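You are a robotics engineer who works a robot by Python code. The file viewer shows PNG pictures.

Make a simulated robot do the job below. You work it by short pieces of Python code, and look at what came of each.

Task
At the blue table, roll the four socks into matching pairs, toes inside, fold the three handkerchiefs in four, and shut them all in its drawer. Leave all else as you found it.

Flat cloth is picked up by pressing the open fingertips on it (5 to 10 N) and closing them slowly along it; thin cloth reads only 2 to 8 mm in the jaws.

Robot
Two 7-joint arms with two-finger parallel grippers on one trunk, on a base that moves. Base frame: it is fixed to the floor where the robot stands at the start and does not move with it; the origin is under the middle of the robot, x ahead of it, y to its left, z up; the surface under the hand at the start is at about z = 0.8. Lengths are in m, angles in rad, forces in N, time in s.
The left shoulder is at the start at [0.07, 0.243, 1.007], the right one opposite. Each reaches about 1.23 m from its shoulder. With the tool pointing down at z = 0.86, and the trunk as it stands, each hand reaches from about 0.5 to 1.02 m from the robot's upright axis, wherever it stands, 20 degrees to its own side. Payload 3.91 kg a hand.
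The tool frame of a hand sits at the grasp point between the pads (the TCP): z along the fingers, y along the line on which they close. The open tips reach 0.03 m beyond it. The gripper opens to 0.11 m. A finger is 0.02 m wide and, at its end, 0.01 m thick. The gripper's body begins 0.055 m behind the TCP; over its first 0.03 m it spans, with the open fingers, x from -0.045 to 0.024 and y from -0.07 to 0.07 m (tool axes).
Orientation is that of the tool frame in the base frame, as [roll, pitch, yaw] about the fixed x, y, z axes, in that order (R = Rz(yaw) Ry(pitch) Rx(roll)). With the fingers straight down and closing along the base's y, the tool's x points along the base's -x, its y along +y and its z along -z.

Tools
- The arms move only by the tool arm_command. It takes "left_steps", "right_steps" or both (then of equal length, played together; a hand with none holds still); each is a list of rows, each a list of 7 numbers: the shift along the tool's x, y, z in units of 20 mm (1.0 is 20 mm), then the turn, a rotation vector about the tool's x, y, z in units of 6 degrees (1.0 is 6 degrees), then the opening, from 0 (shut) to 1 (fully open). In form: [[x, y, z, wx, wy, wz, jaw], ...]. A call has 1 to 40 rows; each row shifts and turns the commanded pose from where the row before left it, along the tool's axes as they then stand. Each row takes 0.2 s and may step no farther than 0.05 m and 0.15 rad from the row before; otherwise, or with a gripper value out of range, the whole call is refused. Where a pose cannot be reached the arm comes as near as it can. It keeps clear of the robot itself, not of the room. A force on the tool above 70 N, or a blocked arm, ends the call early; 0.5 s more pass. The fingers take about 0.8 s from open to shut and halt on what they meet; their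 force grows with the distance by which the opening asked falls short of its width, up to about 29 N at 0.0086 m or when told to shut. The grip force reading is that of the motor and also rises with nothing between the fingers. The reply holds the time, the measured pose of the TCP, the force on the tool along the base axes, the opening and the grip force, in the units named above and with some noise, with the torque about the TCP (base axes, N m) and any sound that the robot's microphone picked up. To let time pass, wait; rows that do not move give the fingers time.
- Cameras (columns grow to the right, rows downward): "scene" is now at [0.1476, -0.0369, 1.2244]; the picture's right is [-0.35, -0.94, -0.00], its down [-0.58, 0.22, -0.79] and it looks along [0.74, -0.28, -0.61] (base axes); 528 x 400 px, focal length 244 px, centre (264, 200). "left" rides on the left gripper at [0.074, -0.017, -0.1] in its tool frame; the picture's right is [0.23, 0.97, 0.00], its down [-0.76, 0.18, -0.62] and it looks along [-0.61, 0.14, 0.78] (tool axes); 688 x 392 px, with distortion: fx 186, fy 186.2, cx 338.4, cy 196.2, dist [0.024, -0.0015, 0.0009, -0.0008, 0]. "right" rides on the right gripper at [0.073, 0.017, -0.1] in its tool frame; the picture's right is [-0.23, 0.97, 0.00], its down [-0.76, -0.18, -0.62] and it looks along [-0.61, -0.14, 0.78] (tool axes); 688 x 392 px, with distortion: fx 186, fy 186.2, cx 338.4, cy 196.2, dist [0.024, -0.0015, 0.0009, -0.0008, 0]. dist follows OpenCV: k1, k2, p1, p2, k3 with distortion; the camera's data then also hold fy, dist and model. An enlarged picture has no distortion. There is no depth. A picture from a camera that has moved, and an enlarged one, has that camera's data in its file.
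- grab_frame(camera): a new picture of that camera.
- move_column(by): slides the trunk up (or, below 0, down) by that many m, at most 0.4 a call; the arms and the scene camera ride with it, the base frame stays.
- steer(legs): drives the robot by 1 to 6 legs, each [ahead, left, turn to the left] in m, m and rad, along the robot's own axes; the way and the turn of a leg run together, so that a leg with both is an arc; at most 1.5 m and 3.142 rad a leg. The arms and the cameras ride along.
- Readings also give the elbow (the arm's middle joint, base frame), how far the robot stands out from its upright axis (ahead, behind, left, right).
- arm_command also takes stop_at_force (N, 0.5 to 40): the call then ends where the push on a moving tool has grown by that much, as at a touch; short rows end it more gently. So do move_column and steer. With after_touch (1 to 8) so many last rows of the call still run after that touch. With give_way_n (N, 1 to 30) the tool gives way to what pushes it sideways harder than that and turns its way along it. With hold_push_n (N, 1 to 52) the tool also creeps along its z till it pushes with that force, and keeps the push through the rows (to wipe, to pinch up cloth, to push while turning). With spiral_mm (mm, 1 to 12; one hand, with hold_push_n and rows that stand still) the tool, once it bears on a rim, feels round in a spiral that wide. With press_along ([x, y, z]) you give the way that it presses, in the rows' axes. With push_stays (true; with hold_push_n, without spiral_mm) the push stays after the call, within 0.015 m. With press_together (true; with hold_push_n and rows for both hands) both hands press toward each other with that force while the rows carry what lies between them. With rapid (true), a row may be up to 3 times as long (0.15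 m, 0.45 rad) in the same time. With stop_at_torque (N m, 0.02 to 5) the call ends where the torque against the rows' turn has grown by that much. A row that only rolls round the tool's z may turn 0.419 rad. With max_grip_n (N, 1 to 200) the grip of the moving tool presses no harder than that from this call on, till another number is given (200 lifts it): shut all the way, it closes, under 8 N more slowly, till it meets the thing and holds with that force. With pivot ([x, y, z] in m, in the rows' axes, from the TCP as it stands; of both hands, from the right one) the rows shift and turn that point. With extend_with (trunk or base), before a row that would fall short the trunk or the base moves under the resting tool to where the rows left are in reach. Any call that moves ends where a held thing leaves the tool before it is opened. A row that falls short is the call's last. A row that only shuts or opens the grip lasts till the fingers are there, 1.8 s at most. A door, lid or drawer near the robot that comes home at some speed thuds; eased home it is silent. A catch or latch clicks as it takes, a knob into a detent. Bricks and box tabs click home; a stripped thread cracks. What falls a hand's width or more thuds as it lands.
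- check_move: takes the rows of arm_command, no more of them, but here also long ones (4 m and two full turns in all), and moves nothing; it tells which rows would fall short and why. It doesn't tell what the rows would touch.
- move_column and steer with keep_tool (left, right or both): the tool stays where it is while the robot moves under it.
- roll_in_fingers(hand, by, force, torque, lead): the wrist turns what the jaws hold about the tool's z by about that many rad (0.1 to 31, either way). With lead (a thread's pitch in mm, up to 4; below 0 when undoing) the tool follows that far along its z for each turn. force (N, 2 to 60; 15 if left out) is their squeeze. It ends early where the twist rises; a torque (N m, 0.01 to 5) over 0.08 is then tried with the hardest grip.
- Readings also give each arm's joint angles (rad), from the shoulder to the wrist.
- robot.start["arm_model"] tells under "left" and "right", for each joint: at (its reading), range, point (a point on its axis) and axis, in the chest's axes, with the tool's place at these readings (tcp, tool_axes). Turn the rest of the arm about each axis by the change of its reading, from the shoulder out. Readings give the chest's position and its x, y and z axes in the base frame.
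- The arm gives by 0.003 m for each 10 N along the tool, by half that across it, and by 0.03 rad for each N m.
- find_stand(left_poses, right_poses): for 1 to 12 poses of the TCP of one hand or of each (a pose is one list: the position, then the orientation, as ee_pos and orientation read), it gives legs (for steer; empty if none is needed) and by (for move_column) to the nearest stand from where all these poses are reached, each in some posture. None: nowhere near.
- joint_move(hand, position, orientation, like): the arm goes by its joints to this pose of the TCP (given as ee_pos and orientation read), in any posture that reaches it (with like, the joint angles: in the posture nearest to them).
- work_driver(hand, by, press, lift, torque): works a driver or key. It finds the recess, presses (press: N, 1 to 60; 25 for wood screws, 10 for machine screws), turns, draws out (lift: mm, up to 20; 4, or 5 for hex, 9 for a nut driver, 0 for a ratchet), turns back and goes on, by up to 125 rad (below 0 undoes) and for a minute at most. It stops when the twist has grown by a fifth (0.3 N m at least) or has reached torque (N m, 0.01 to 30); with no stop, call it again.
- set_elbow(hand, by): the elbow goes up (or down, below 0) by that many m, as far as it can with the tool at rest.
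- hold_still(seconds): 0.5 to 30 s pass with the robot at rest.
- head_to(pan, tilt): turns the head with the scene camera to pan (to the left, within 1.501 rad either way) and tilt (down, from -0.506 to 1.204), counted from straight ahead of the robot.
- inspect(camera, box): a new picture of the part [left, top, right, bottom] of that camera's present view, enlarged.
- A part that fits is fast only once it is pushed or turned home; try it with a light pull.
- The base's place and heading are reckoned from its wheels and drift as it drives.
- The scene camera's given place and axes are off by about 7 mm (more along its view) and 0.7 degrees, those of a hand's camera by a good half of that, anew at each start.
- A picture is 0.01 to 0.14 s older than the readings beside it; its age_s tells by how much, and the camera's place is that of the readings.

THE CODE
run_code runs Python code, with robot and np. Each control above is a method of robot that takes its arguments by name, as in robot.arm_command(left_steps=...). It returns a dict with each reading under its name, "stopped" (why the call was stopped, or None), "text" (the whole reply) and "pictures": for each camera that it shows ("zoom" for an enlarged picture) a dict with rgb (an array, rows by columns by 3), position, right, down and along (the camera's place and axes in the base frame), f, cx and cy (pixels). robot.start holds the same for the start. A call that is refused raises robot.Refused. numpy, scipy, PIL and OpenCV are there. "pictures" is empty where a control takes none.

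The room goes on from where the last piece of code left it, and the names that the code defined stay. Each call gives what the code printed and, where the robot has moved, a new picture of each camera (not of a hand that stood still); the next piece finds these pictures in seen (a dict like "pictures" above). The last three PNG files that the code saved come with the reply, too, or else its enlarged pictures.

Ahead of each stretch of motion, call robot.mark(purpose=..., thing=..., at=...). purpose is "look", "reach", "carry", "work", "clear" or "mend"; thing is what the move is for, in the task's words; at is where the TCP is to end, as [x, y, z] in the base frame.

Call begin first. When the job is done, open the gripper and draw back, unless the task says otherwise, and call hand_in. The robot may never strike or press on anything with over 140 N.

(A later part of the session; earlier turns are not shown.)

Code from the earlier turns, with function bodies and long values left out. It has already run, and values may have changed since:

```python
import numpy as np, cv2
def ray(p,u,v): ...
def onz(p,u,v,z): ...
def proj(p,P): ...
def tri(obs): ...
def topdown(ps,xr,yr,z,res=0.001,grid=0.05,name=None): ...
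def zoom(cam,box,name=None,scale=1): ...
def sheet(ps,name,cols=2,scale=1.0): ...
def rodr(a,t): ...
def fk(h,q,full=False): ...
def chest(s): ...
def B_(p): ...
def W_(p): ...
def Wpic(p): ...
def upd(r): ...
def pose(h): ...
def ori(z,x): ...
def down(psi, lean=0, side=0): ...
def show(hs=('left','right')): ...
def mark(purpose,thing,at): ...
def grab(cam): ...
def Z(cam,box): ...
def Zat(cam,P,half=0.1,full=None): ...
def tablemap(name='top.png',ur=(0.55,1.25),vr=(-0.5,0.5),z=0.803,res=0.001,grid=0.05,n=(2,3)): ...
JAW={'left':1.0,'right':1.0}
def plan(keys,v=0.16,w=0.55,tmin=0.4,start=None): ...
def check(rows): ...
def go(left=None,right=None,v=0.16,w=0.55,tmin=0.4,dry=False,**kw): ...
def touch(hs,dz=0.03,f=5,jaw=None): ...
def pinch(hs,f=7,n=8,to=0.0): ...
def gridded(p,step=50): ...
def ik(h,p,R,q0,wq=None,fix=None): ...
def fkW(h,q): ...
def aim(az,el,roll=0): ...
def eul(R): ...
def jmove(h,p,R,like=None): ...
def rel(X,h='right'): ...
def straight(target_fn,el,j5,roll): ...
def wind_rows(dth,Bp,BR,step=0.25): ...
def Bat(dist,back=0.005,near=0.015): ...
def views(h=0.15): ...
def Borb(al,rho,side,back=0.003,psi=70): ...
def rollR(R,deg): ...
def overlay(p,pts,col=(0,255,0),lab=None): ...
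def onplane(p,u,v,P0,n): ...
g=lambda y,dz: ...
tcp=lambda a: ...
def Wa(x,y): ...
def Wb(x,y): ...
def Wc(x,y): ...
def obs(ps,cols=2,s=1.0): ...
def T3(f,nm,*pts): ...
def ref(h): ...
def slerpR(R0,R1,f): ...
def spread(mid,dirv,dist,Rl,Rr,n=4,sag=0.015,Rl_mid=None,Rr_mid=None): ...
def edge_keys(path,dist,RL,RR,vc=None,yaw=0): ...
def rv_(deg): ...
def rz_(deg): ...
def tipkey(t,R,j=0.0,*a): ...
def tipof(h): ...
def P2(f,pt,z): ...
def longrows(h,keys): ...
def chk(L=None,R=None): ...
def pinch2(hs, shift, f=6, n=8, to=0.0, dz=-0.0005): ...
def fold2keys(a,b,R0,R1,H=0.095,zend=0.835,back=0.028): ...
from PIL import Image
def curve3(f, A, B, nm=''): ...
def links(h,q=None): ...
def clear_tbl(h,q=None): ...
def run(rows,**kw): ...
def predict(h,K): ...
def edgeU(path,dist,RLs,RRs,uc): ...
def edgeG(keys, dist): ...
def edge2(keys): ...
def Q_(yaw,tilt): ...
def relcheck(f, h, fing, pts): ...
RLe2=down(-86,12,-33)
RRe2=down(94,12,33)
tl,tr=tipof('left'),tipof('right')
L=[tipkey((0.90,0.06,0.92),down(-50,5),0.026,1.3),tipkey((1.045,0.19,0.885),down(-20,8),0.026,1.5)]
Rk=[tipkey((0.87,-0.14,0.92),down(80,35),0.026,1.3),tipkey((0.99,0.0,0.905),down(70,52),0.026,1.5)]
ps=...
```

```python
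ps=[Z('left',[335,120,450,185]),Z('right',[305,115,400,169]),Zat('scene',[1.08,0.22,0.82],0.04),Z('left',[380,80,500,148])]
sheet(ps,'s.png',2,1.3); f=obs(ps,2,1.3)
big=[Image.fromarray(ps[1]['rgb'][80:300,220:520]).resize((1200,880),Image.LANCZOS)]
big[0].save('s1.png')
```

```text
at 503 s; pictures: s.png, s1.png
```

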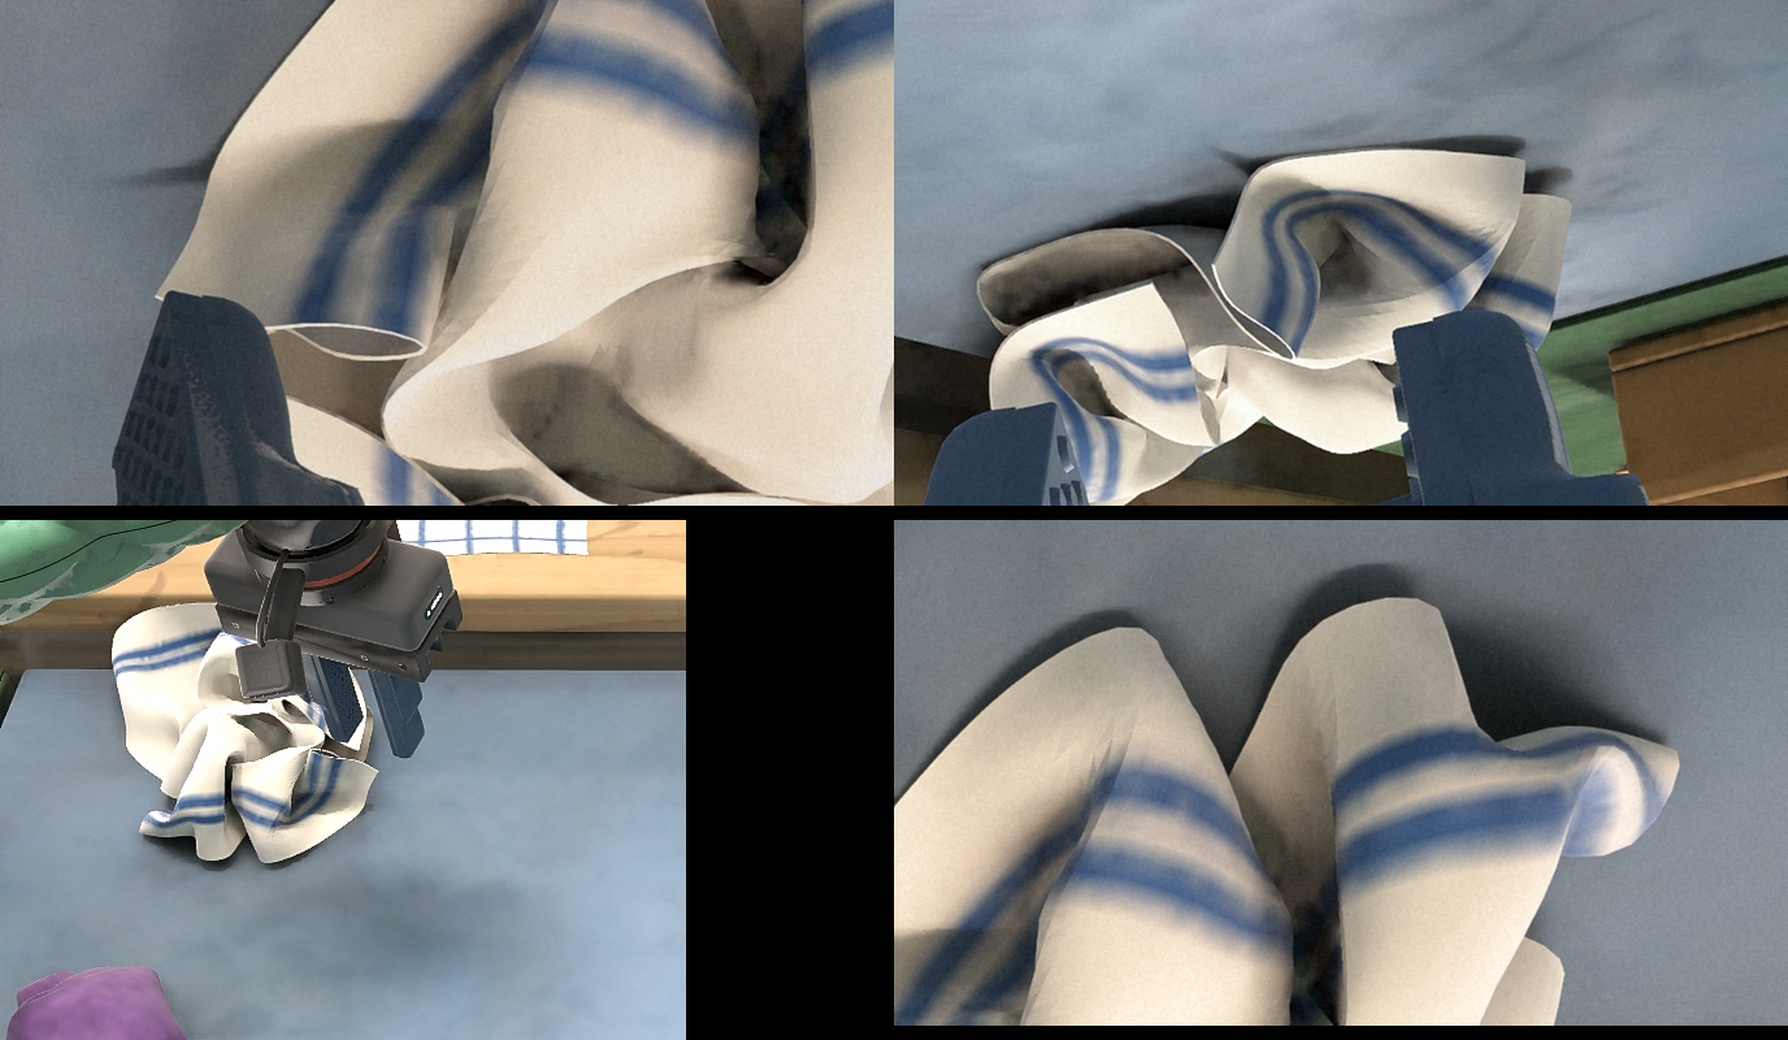

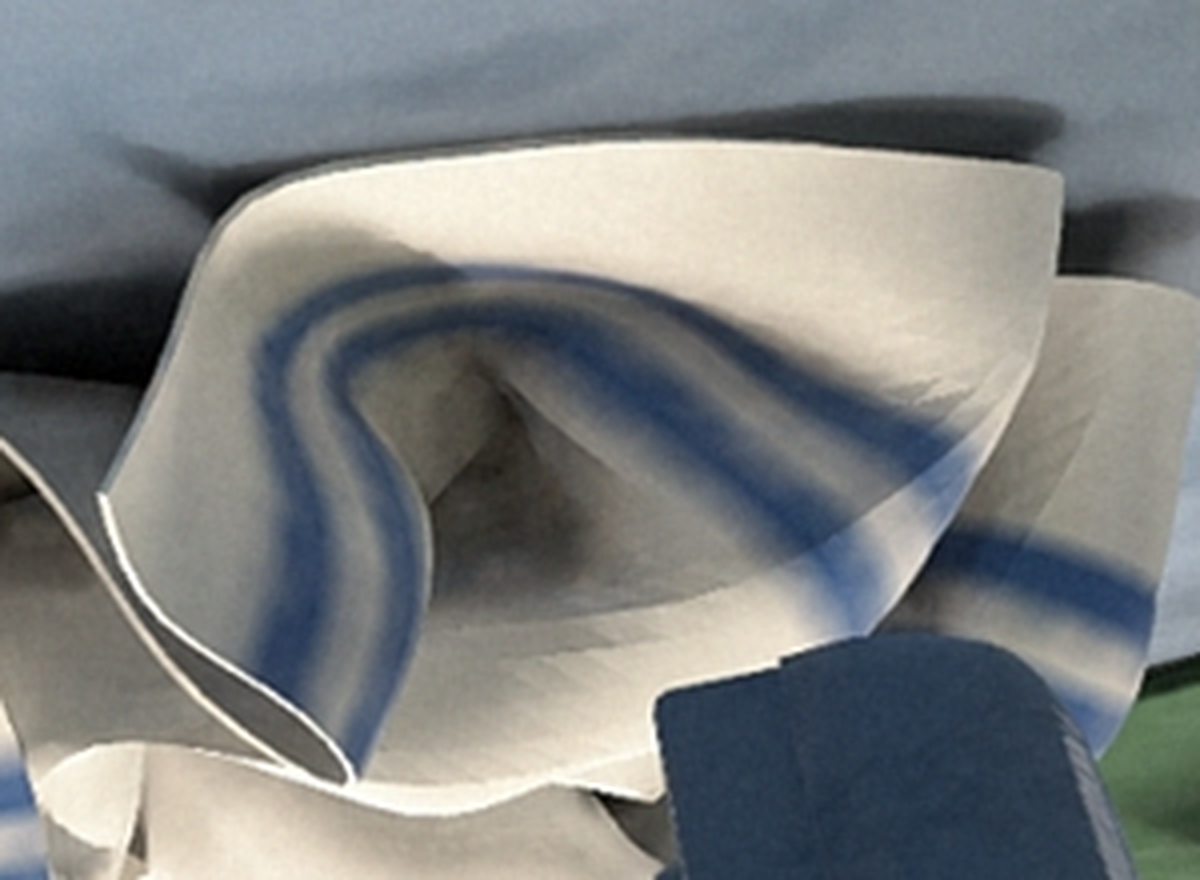

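```python
T3(f,'Rc',(156,297),(1213,265),(378,769))
T3(f,'loop',(428,349),(1295,357),(311,752))
H=curve3(f,[(180,255),(210,180),(250,90),(320,15)],[(1213,265),(1230,225),(1248,180),(1275,158),(1330,150),(1400,148),(1525,160)],'hem')
H=curve3(f,[(280,328),(330,324),(380,331)],[(1213,265),(1222,295),(1250,320),(1280,337),(1295,357)],'edge')
H=curve3(f,[(300,337),(330,354),(380,358)],[(1180,245),(1210,280),(1232,320),(1265,350),(1295,357)],'layer2')
H=curve3(f,[(1210,280),(1180,245),(1140,230),(1080,232)],[(335,750),(352,757),(364,750),(372,730),(375,712)],'layer2 sc')
T3(f,'Bc',(1153,285),(356,749))
```

```text
Rc [1.0816 0.2024 0.8229] [0.7 2.1 2.4]
loop [1.0824 0.2389 0.8374] [1.8 2.  1.9]
hem (180, 255) [1.079  0.2071 0.816 ] 0.0002 [1223.  242.]
hem (210, 180) [1.0738 0.2124 0.8043] 0.0001 [1246.  186.]
hem (250, 90) [1.0624 0.219  0.7996] 0.0001 [1302.  154.]
hem (320, 15) [1.052  0.2291 0.7995] 0.0002 [1365.  149.]
edge (280, 328) [1.0884 0.2214 0.8229] 0.0009 [1222.  295.]
edge (330, 324) [1.0918 0.2292 0.8191] 0.0 [1220.  290.]
edge (380, 331) [1.0887 0.2356 0.8259] 0.0 [1250.  320.]
layer2 (300, 337) [1.0803 0.2228 0.837 ] 0.0 [1266.  350.]
layer2 (330, 354) [1.0905 0.2284 0.8271] 0.0014 [1232.  320.]
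layer2 (380, 358) [1.0939 0.2361 0.8248] 0.0011 [1232.  320.]
layer2 sc (1210, 280) [1.0911 0.218  0.8218] 0.0066 [352. 757.]
layer2 sc (1180, 245) [1.0992 0.2207 0.8123] 0.0094 [352. 757.]
layer2 sc (1140, 230) [1.1091 0.2232 0.8045] 0.0074 [352. 757.]
layer2 sc (1080, 232) [1.1231 0.2253 0.7969] 0.0 [353. 756.]
Bc [1.1042 0.218  0.8179] [1.8 1.8]
at 503 s; pictures: none, as the robot has not moved
```

```python
Rw=down(86,30)
Rk=[tipkey((1.05,0.10,0.885),down(80,40),0.024,1.2),tipkey((1.079,0.192,0.838),Rw,0.024,1.2)]
L=[tipkey((0.97,0.27,0.96),down(-40,25),0.026,1.2),tipkey((0.88,0.26,1.03),down(-62,52),0.026,1.2)]
chk(L+[L[-1]],Rk+[tipkey((1.081,0.211,0.808),Rw,0.024)]); predict('left',L); predict('right',Rk+[tipkey((1.081,0.211,0.808),Rw,0.024)])
```

```text
every row is in reach
left [ 1.09  0.98 -1.3   1.82  1.22 -1.07  0.13] [0.52 0.67 1.21] (0.366, 0.366)
left [ 0.88  1.21 -1.13  2.01  1.69 -0.64 -0.55] [0.41 0.74 1.23] (0.371, 0.371)
right [ 1.01  0.34 -1.22  1.29  1.43 -0.96 -0.67] [ 0.67 -0.39  1.09] (0.261, 0.261)
right [ 1.08  0.08 -1.3   0.95  1.41 -1.06 -0.8 ] [ 0.71 -0.25  1.11] (0.237, 0.237)
right [ 1.07  0.02 -1.3   0.85  1.41 -1.03 -0.85] [ 0.7  -0.22  1.1 ] (0.207, 0.207)
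at 503 s; pictures: scene
```

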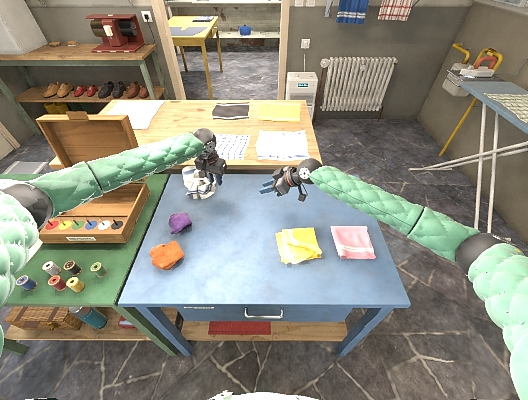

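```python
L=[tipkey((0.98,0.26,0.95),down(-32,25),0.026,1.2),tipkey((0.90,0.27,1.01),down(-50,52),0.026,1.2)]
mark('reach','white handkerchief, standing corner',(1.078,0.177,0.864))
r=go(left=L,right=Rk); show()
ps=[Zat('right',[1.082,0.21,0.82],0.045),Zat('left',[1.082,0.21,0.82],0.06),Zat('scene',[1.08,0.22,0.82],0.04)]
sheet(ps,'s.png',2,1.3); f=obs(ps,2,1.3)
```

```text
["left joints allow a turn about the tool's z of: [2.793, -3.142]", "right joints allow a turn about the tool's z of: [3.84, -2.094]", 'stops so far: 1']
left p [0.8844 0.2875 1.0291] z [ 0.5  -0.61 -0.61] x [-0.4   0.47 -0.79] w 0.0258 gf 0.0 F [ 0.4 -0.2  0. ] q [ 0.95  1.21 -1.25  2.03  1.36 -0.52 -0.13] elb [0.41 0.73 1.24]
right p [1.0782 0.1779 0.8659] z [ 0.04  0.51 -0.86] x [-0.06 -0.86 -0.51] w 0.0232 gf 0.1 F [-0.3 -0.8 -0.2] q [ 1.08  0.09 -1.29  0.95  1.42 -1.06 -0.8 ] elb [ 0.7  -0.26  1.11]
t 506.5 stopped None
at 507 s; pictures: scene, right, left, s.png
```

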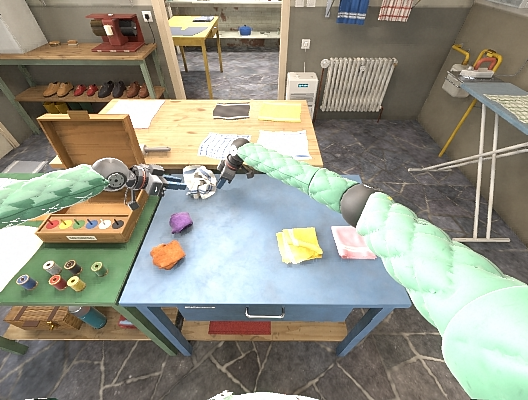

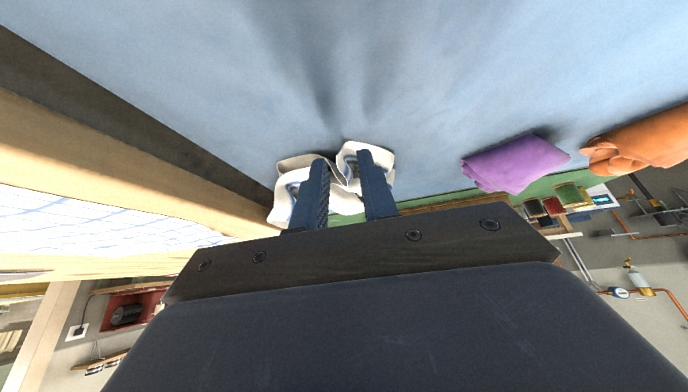

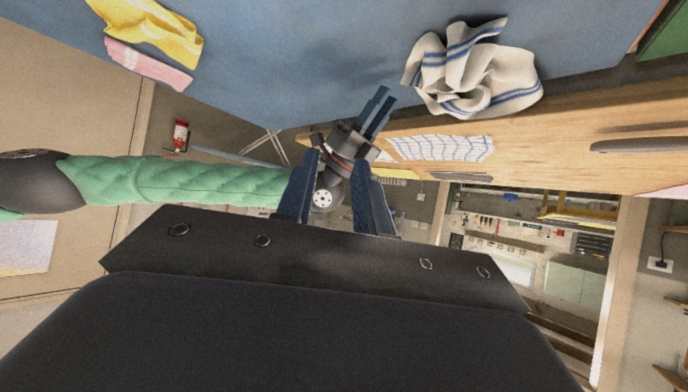

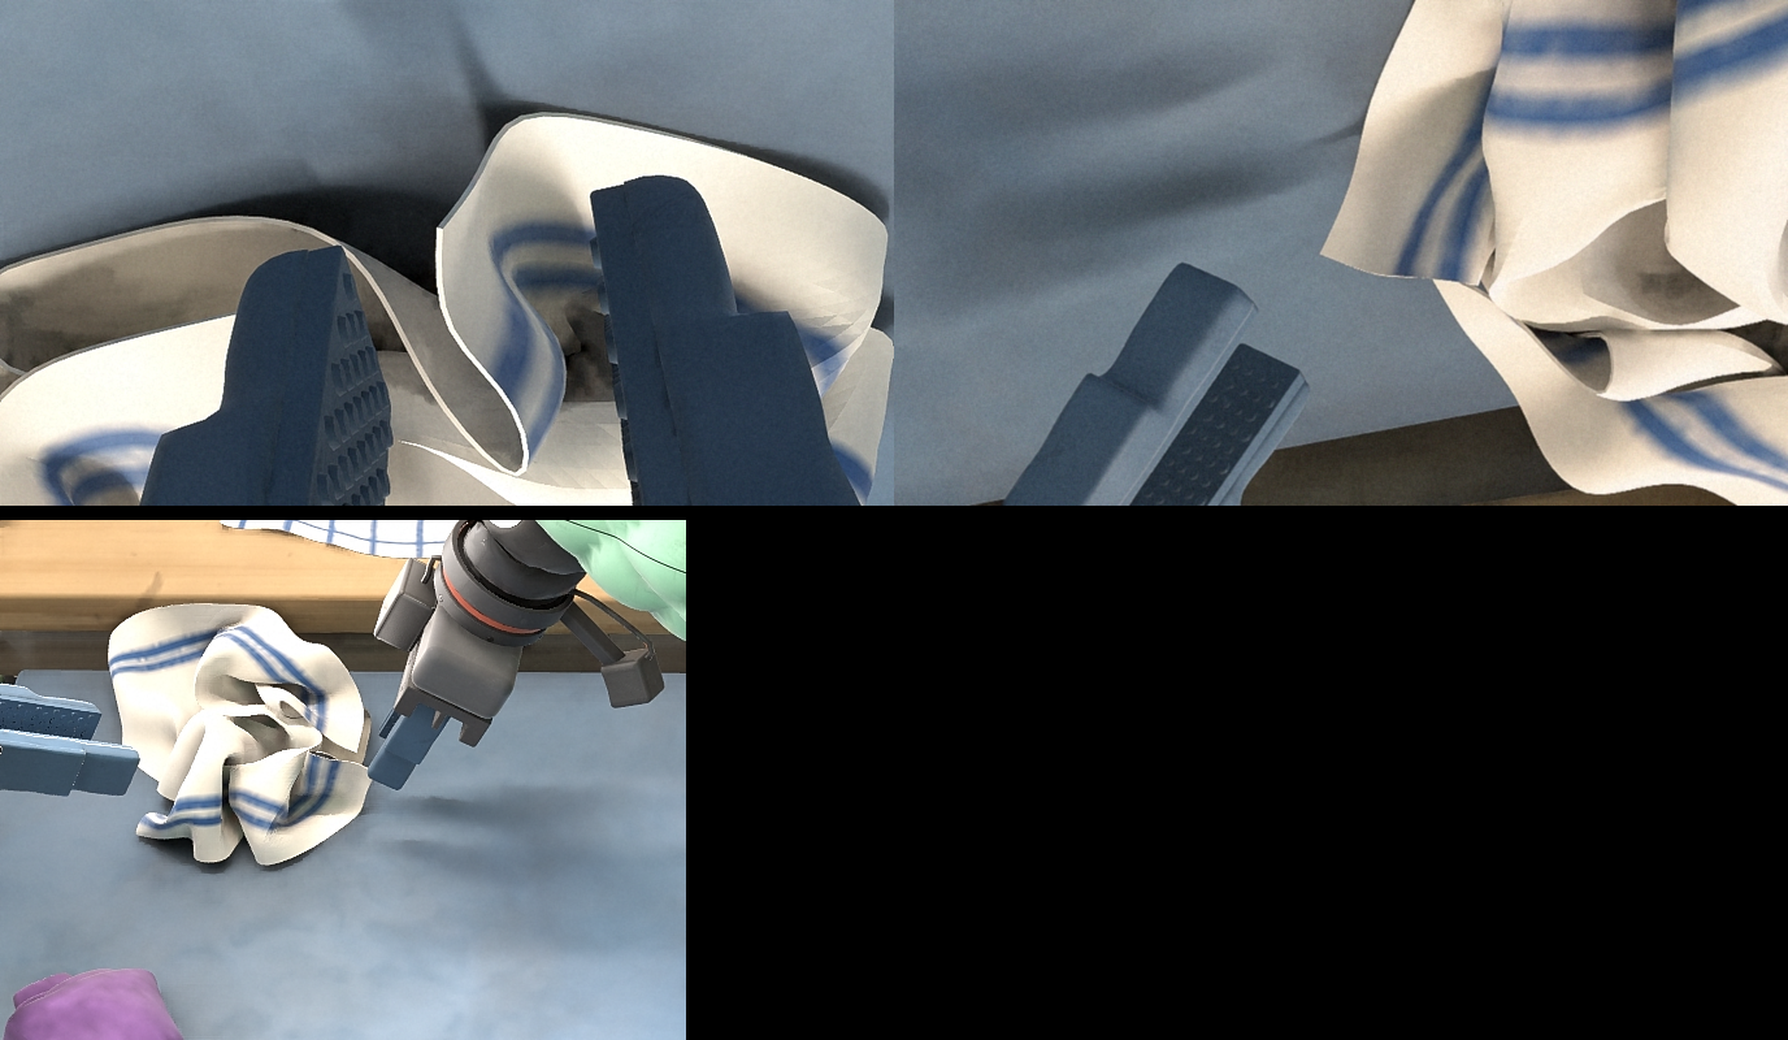

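```python
T3(f,'Rc',(441,228),(1322,254)); T3(f,'far finger +x inner',(343,246),(1243,343))
p,R=pose('right'); t=tipof('right'); print(np.round(t,4), np.round(t+0.01*R[:,0]-0.0135*R[:,1],4))
H=curve3(f,[(1360,270),(1400,276),(1440,280)],[(441,228),(440,300),(460,345),(505,400),(525,445),(522,472)],'edge')
H=curve3(f,[(1340,205),(1362,130),(1385,65)],[(441,228),(470,190),(495,140),(525,115),(600,118),(700,140)],'hem')
T3(f,'loop',(522,472),(1482,288))
```

```text
Rc [1.0813 0.2053 0.8199] [0.2 0.2]
far finger +x inner [1.0873 0.1854 0.8327] [0.1 0.1]
[1.0793 0.1931 0.84  ] [1.0922 0.1835 0.835 ]
edge (1360, 270) [1.084  0.2141 0.8246] 0.0001 [442. 306.]
edge (1400, 276) [1.0813 0.2252 0.8304] 0.0 [492. 384.]
edge (1440, 280) [1.08   0.2351 0.8346] 0.0 [524. 443.]
hem (1340, 205) [1.0778 0.2097 0.8123] 0.0 [471. 188.]
hem (1362, 130) [1.0719 0.215  0.8008] 0.0001 [516. 122.]
hem (1385, 65) [1.0601 0.2241 0.7978] 0.0 [617. 122.]
loop [1.0826 0.2429 0.8359] [0.9 0.9]
at 507 s; pictures: none, as the robot has not moved
```

```python
r=go(right=[tipkey((1.0835,0.2105,0.8085),Rw,0.022,0.9)],stop_at_force=6); show()
ps=[Zat('right',tipof('right'),0.04),Zat('left',tipof('right'),0.05)]
r=go(right=[(None,None,0.0,0.9),(None,None,0.0,0.3)]); show()
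ps+=[Zat('right',tipof('right'),0.04),Zat('left',tipof('right'),0.05)]
sheet(ps,'s.png',2,1.3); f=obs(ps,2,1.3)
```

```text
["right joints allow a turn about the tool's z of: [3.84, -2.094]", 'stops so far: 1']
left p [0.8845 0.2877 1.029 ] z [ 0.5  -0.61 -0.61] x [-0.4   0.47 -0.79] w 0.0258 gf 0.0 F [ 0.3 -0.2  0.2] q [ 0.95  1.21 -1.25  2.03  1.36 -0.52 -0.13] elb [0.41 0.73 1.23]
right p [1.0825 0.1953 0.834 ] z [ 0.03  0.5  -0.87] x [-0.06 -0.86 -0.5 ] w 0.0232 gf 0.0 F [-0.7 -0.7  0.1] q [ 1.08  0.03 -1.31  0.84  1.43 -1.03 -0.86] elb [ 0.7  -0.23  1.11]
t 508.4 stopped None
["right joints allow a turn about the tool's z of: [3.84, -2.094]", 'stops so far: 1']
left p [0.8845 0.2876 1.029 ] z [ 0.5  -0.61 -0.61] x [-0.4   0.47 -0.79] w 0.0258 gf 0.1 F [ 0.3 -0.2  0.2] q [ 0.95  1.21 -1.25  2.03  1.36 -0.52 -0.13] elb [0.41 0.73 1.23]
right p [1.0827 0.1947 0.834 ] z [ 0.03  0.49 -0.87] x [-0.06 -0.87 -0.49] w 0.0019 gf 0.9 F [-0.4 -0.6 -0.3] q [ 1.08  0.02 -1.31  0.84  1.44 -1.03 -0.86] elb [ 0.7  -0.23  1.11]
t 515.1 stopped None
at 515 s; pictures: scene, right, s.png
```

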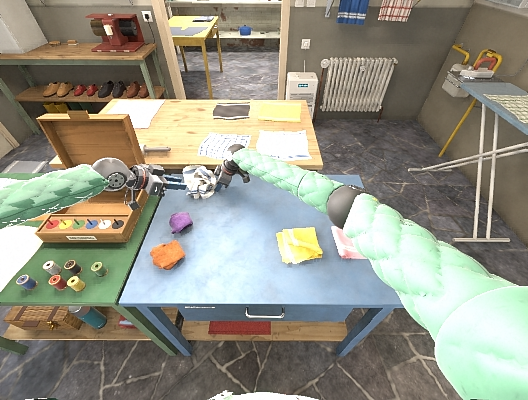

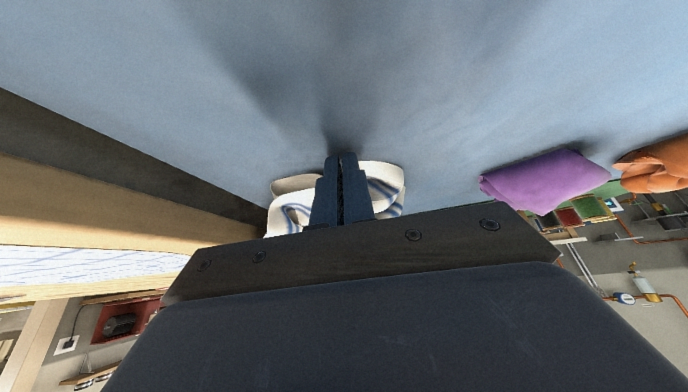

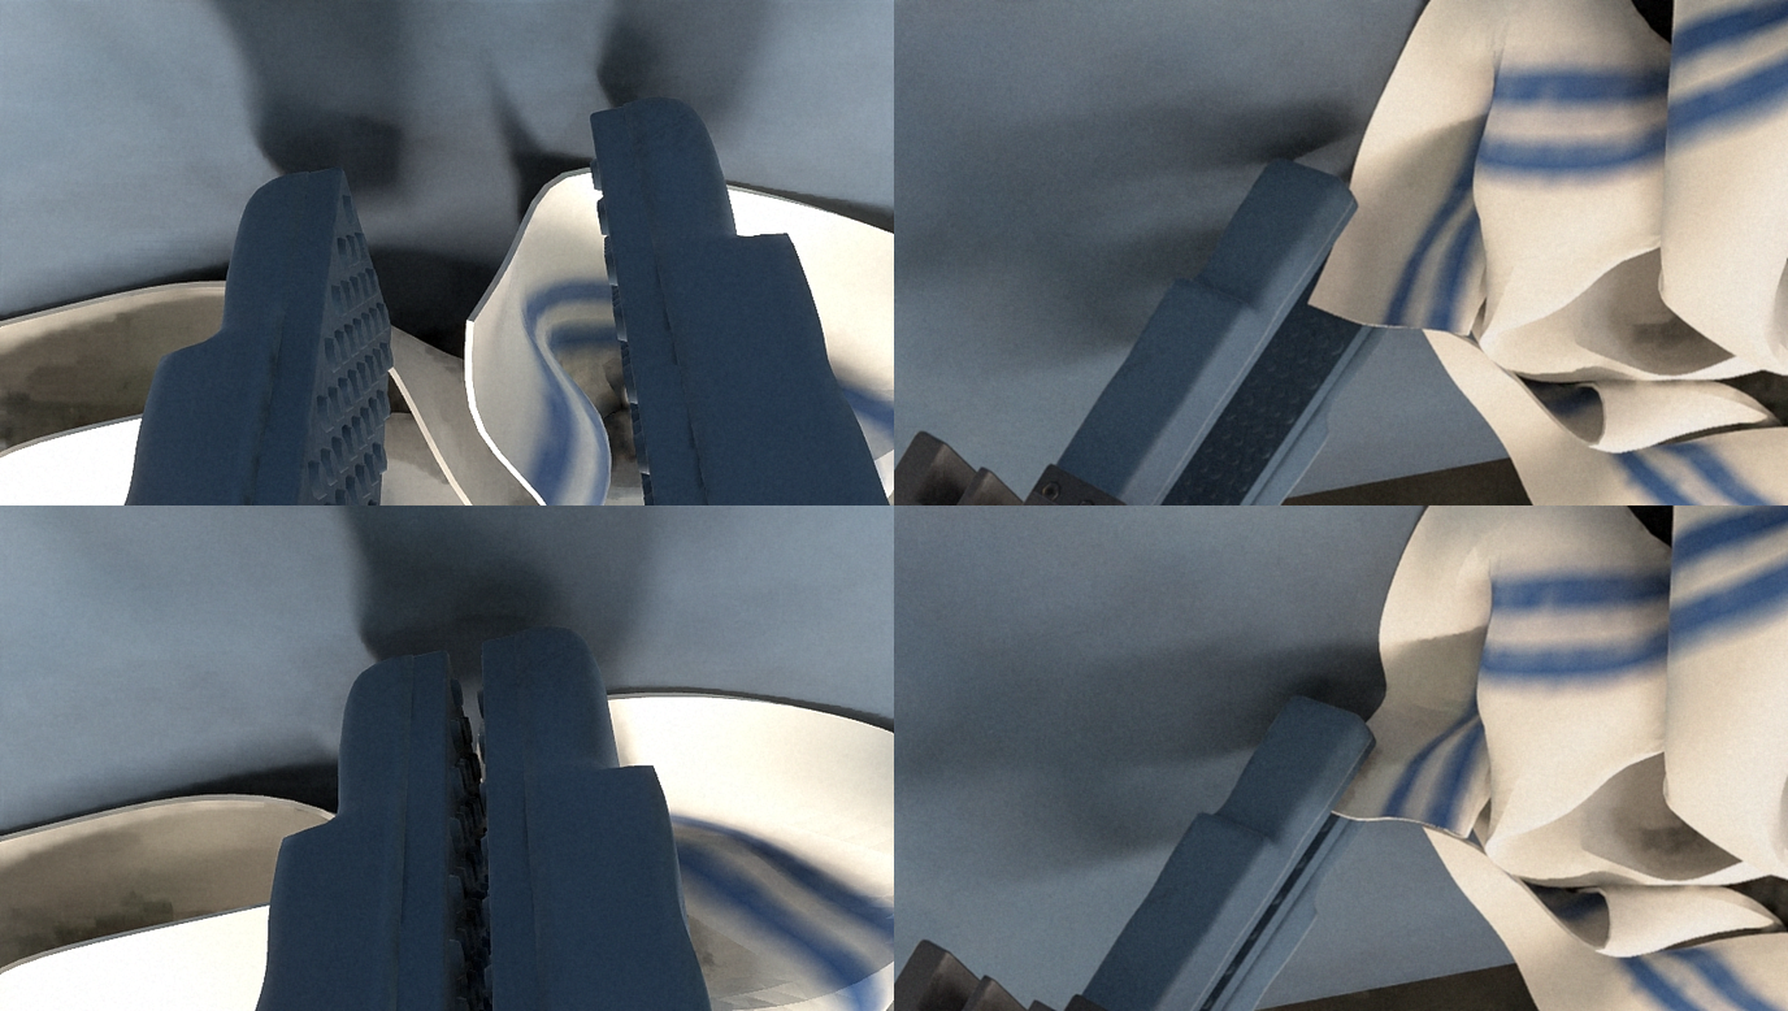

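```python
print(JAW)
r=run({'right':[[0,0,0,0,0,0,0.0]]}); show()
```

```text
{'left': 0.23636363636363636, 'right': 0.0}
["right joints allow a turn about the tool's z of: [3.84, -2.094]", 'stops so far: 1']
left p [0.8845 0.2876 1.029 ] z [ 0.5  -0.61 -0.61] x [-0.4   0.47 -0.79] w 0.0258 gf 0.1 F [ 0.4 -0.2  0.1] q [ 0.95  1.21 -1.25  2.03  1.36 -0.52 -0.13] elb [0.41 0.73 1.23]
right p [1.0827 0.1946 0.834 ] z [ 0.03  0.49 -0.87] x [-0.06 -0.87 -0.49] w 0.0019 gf 1.7 F [-0.4 -0.6 -0.2] q [ 1.08  0.02 -1.31  0.84  1.44 -1.03 -0.86] elb [ 0.7  -0.23  1.11]
t 515.4 stopped None
at 515 s; pictures: scene
```

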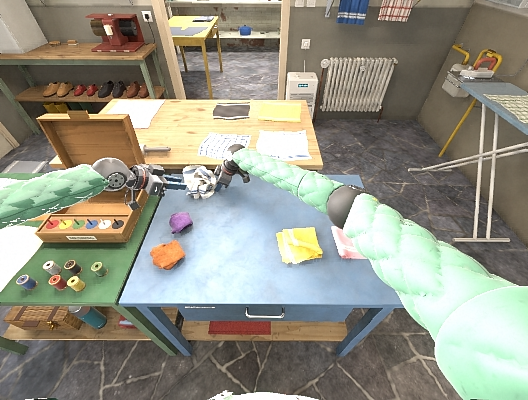

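```python
mark('mend','white handkerchief, firm the grip on the corner',(1.083,0.198,0.835))
p,R=pose('right'); d=R.T@np.array([0,0.003,0.0005])/0.02
r=run({'right':[[0,0,0,0,0,0,0.012/0.11],[*map(float,d),0,0,0,0.012/0.11],[0,0,0,0,0,0,0.0]]}); show()
ps=[Zat('right',tipof('right'),0.04),Zat('left',tipof('right'),0.05)]
sheet(ps,'s.png',2,1.3); f=obs(ps,2,1.3)
```

```text
["right joints allow a turn about the tool's z of: [3.84, -2.094]", 'stops so far: 1']
left p [0.8844 0.2874 1.0291] z [ 0.5  -0.61 -0.61] x [-0.4   0.47 -0.79] w 0.0258 gf 0.0 F [ 0.2 -0.3  0.2] q [ 0.95  1.21 -1.25  2.03  1.36 -0.52 -0.13] elb [0.41 0.73 1.23]
right p [1.0826 0.1982 0.8349] z [ 0.03  0.5  -0.87] x [-0.06 -0.86 -0.5 ] w 0.0016 gf 29.0 F [-0.4 -0.8 -0.3] q [ 1.07  0.02 -1.31  0.84  1.44 -1.03 -0.86] elb [ 0.7  -0.23  1.11]
t 516.6 stopped None
at 517 s; pictures: scene, right, s.png
```

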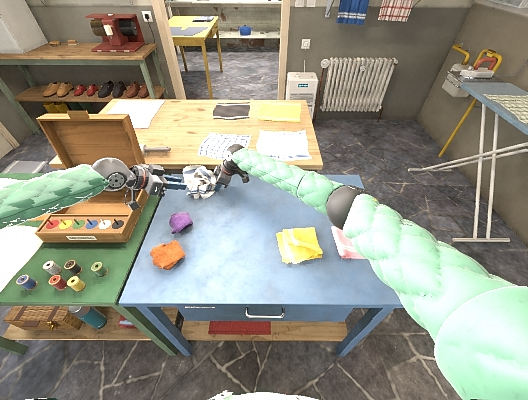

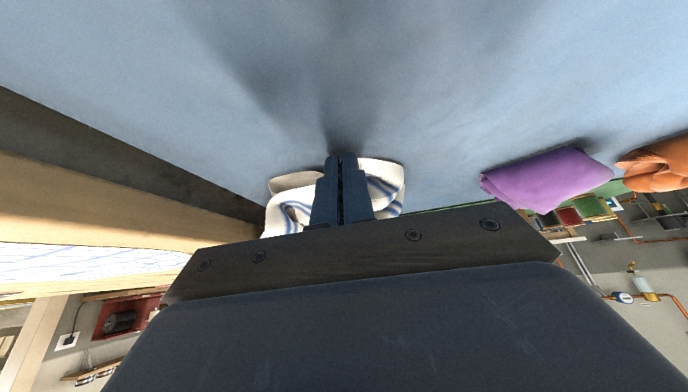

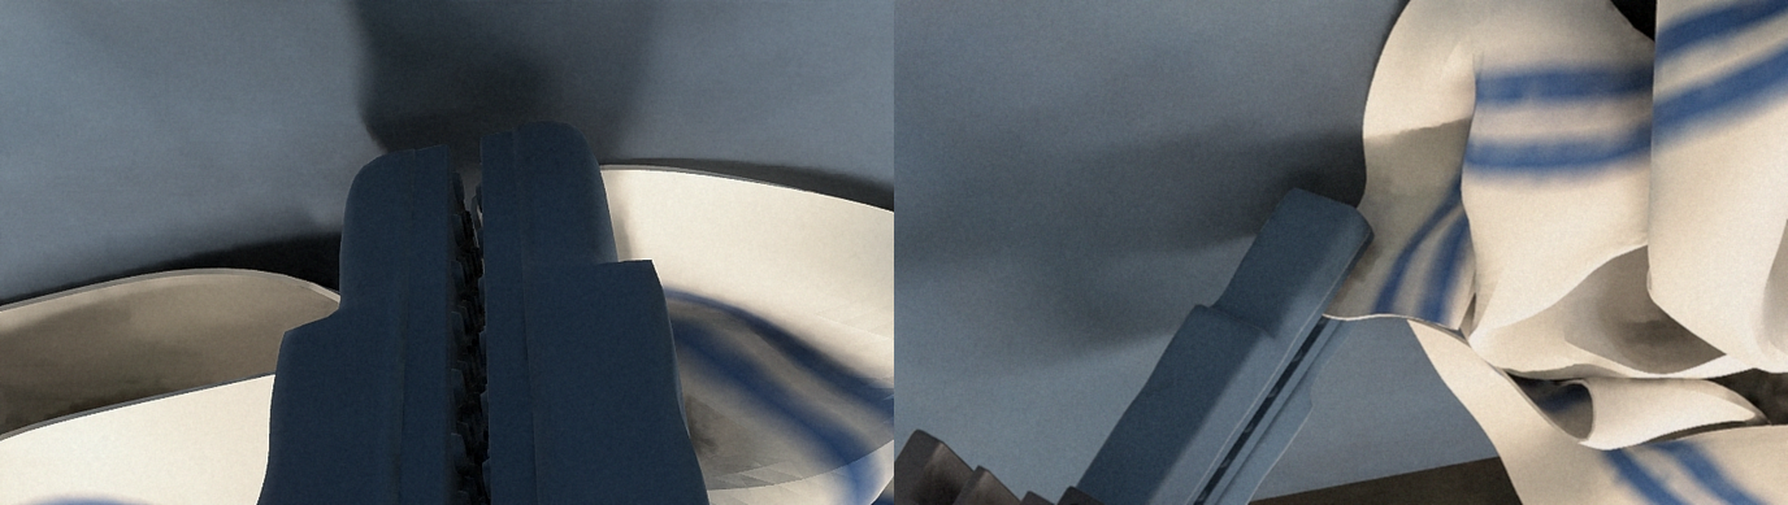

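```python
Rk=[tipkey((1.07,0.205,0.90),down(86,18),0,0.9),tipkey((1.02,0.17,1.08),down(86,-6),0,1.3),tipkey((0.91,0.085,1.27),down(86,-28),0,1.9)]
go(right=Rk,dry=True); predict('right',Rk)
mark('carry','white handkerchief, lift to hang',(0.91,0.10,1.30))
r=go(right=Rk); r=robot.hold_still(seconds=1.2); upd(r); show()
ps=[Zat('scene',[0.91,0.085,1.08],0.2),Zat('left',[0.91,0.085,1.02],0.14),Zat('right',[0.91,0.085,1.1],0.12),grab('left')]
sheet(ps,'s.png',2,1.3); f=obs(ps,2,1.3)
```

```text
21 rows; every row is in reach
right [ 1.2   0.05 -1.39  0.99  1.36 -1.23 -0.62] [ 0.73 -0.23  1.17] (0.317, 0.317)
right [ 1.45  0.06 -1.48  1.19  1.39 -1.69 -0.39] [ 0.76 -0.24  1.3 ] (0.493, 0.498)
right [ 1.81  0.15 -1.66  1.49  1.71 -2.01 -0.2 ] [ 0.75 -0.28  1.48] (0.671, 0.671)
["right joints allow a turn about the tool's z of: [3.491, -2.793]", 'stops so far: 1']
left p [0.885  0.2879 1.0291] z [ 0.5  -0.61 -0.61] x [-0.4   0.47 -0.79] w 0.0258 gf 0.0 F [ 0.4 -0.4  0.3] q [ 0.95  1.21 -1.25  2.02  1.36 -0.52 -0.13] elb [0.41 0.73 1.24]
right p [0.9099 0.1006 1.2964] z [-0.03 -0.47 -0.88] x [-0.06 -0.88  0.47] w 0.0016 gf 29.5 F [-0.4 -0.4 -0.6] q [ 2.02  0.09 -1.94  1.48  1.93 -1.79 -0.26] elb [ 0.71 -0.27  1.58]
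t 523.3 stopped None
at 525 s; pictures: scene, right, s.png
```

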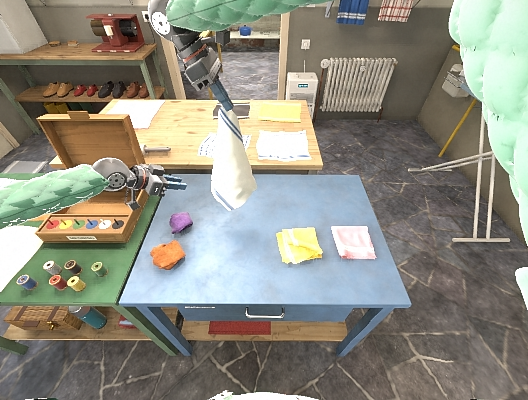

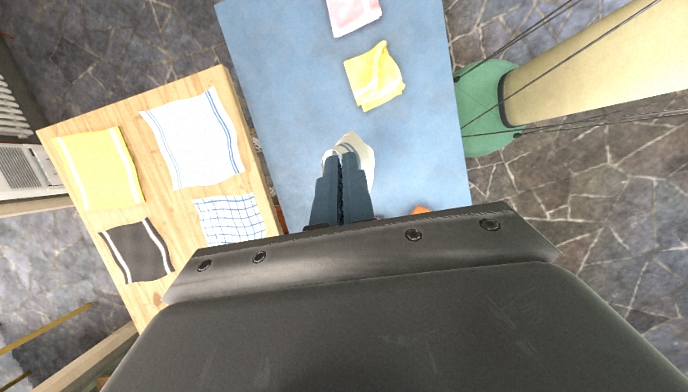

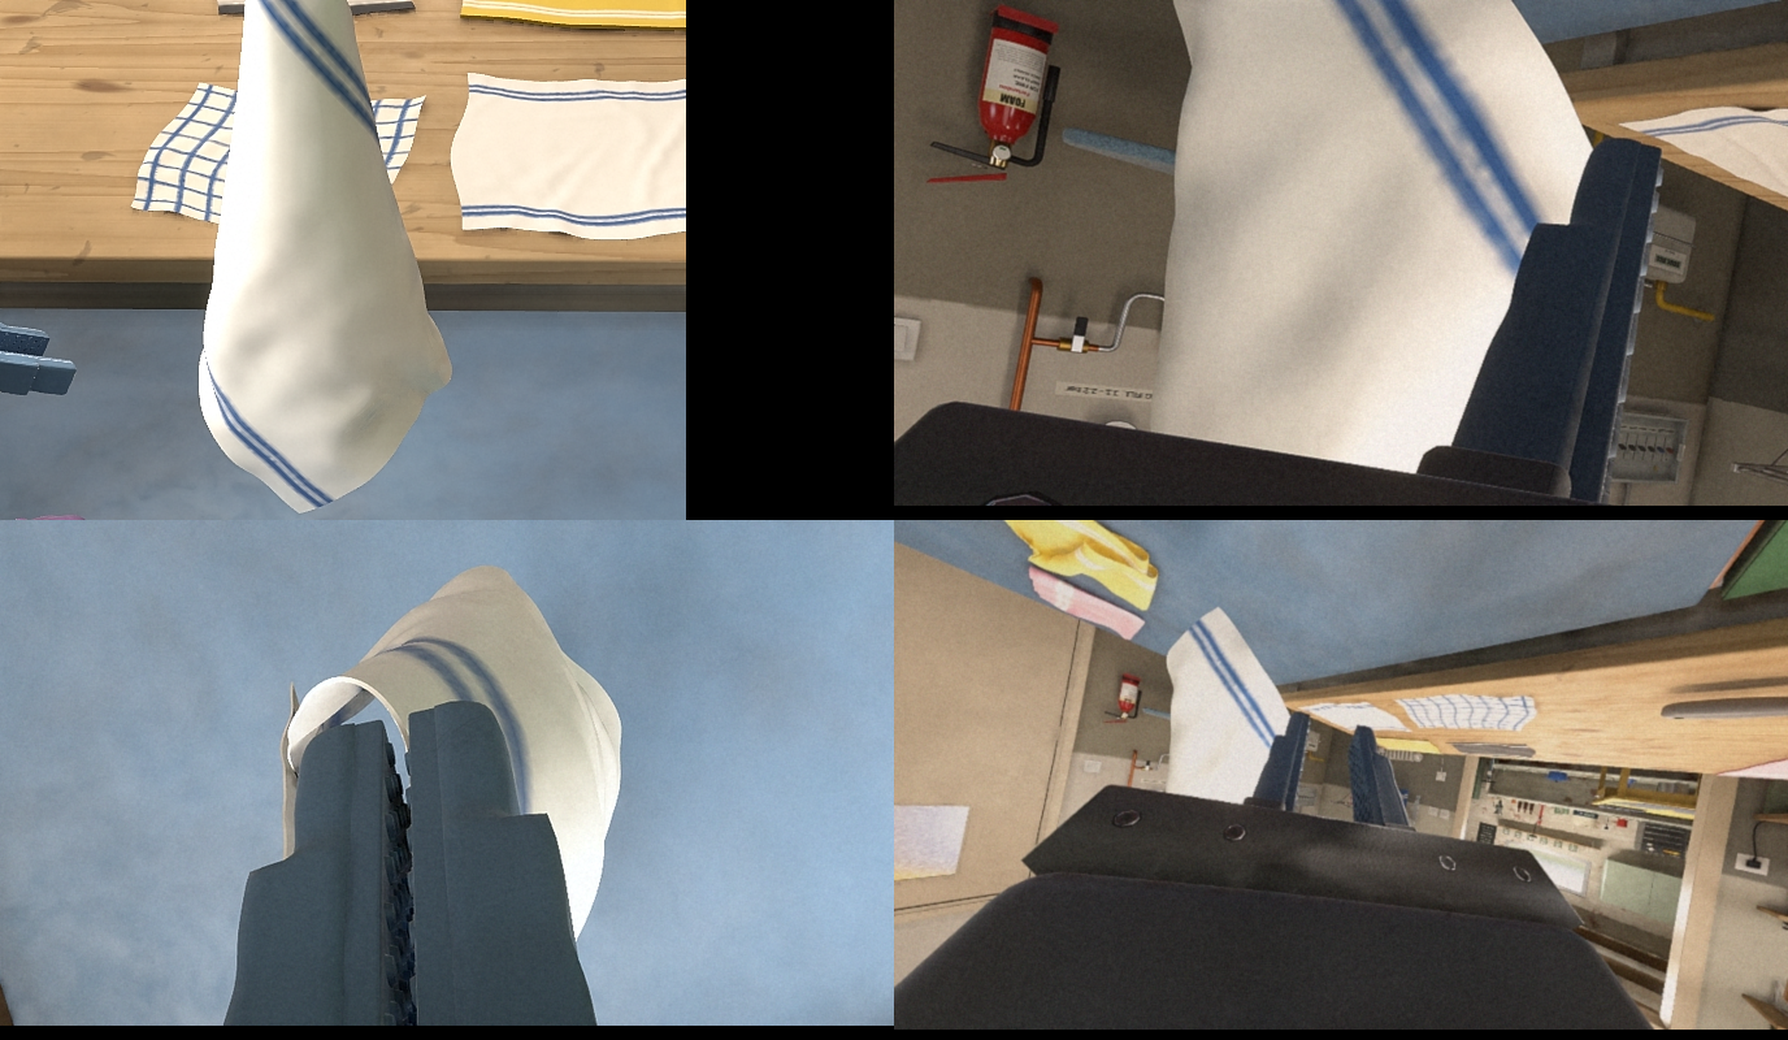

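```python
Rk=[tipkey((0.90,0.06,1.27),down(138,-24),0,1.7),tipkey((0.89,0.03,1.27),down(190,-20),0,1.9)]
L=[tipkey((0.92,0.22,1.035),down(-78,58),0.028,1.7),tipkey((0.935,0.165,1.06),down(-112,64),0.028,1.9)]
go(left=L,right=Rk,dry=True); predict('left',L); predict('right',Rk)
mark('reach','white handkerchief, neighbouring corner',(0.945,0.19,1.07))
r=go(left=L,right=Rk); r=robot.hold_still(seconds=1.2); upd(r); show()
ps=[Zat('scene',[0.89,0.03,1.06],0.2),Zat('left',[0.89,0.03,1.02],0.12),Zat('right',[0.89,0.03,1.1],0.10),grab('left')]
sheet(ps,'s.png',2,1.3); f=obs(ps,2,1.3)
```

```text
18 rows; every row is in reach
left [ 0.84  1.03 -0.99  1.82  1.98 -0.86 -0.98] [0.46 0.69 1.16] (0.352, 0.358)
left [ 0.95  0.77 -0.97  1.51  2.21 -1.43 -1.4 ] [0.57 0.6  1.13] (0.315, 0.331)
right [ 2.05  0.27 -1.89  1.78  1.63 -1.53 -0.97] [ 0.7  -0.35  1.59] (0.677, 0.677)
right [ 1.99  0.48 -1.81  1.94  1.56 -1.28 -1.86] [ 0.68 -0.46  1.56] (0.682, 0.682)
["left joints allow a turn about the tool's z of: [1.745, -4.712]", "right joints allow a turn about the tool's z of: [4.887, -1.047]", 'stops so far: 1']
left p [0.9454 0.1891 1.073 ] z [-0.33 -0.83 -0.44] x [ 0.16  0.41 -0.9 ] w 0.0286 gf 0.1 F [-0.1 -0.3 -0.1] q [ 1.01  0.81 -1.09  1.52  2.28 -1.37 -1.44] elb [0.57 0.61 1.16]
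right p [0.8795 0.0289 1.2983] z [ 0.34  0.05 -0.94] x [0.92 0.16 0.34] w 0.0016 gf 29.2 F [-0.6 -0.4 -0.4] q [ 1.98  0.48 -1.8   1.94  1.55 -1.31 -1.85] elb [ 0.67 -0.46  1.55]
t 531.9 stopped None
at 533 s; pictures: scene, right, left, s.png
```

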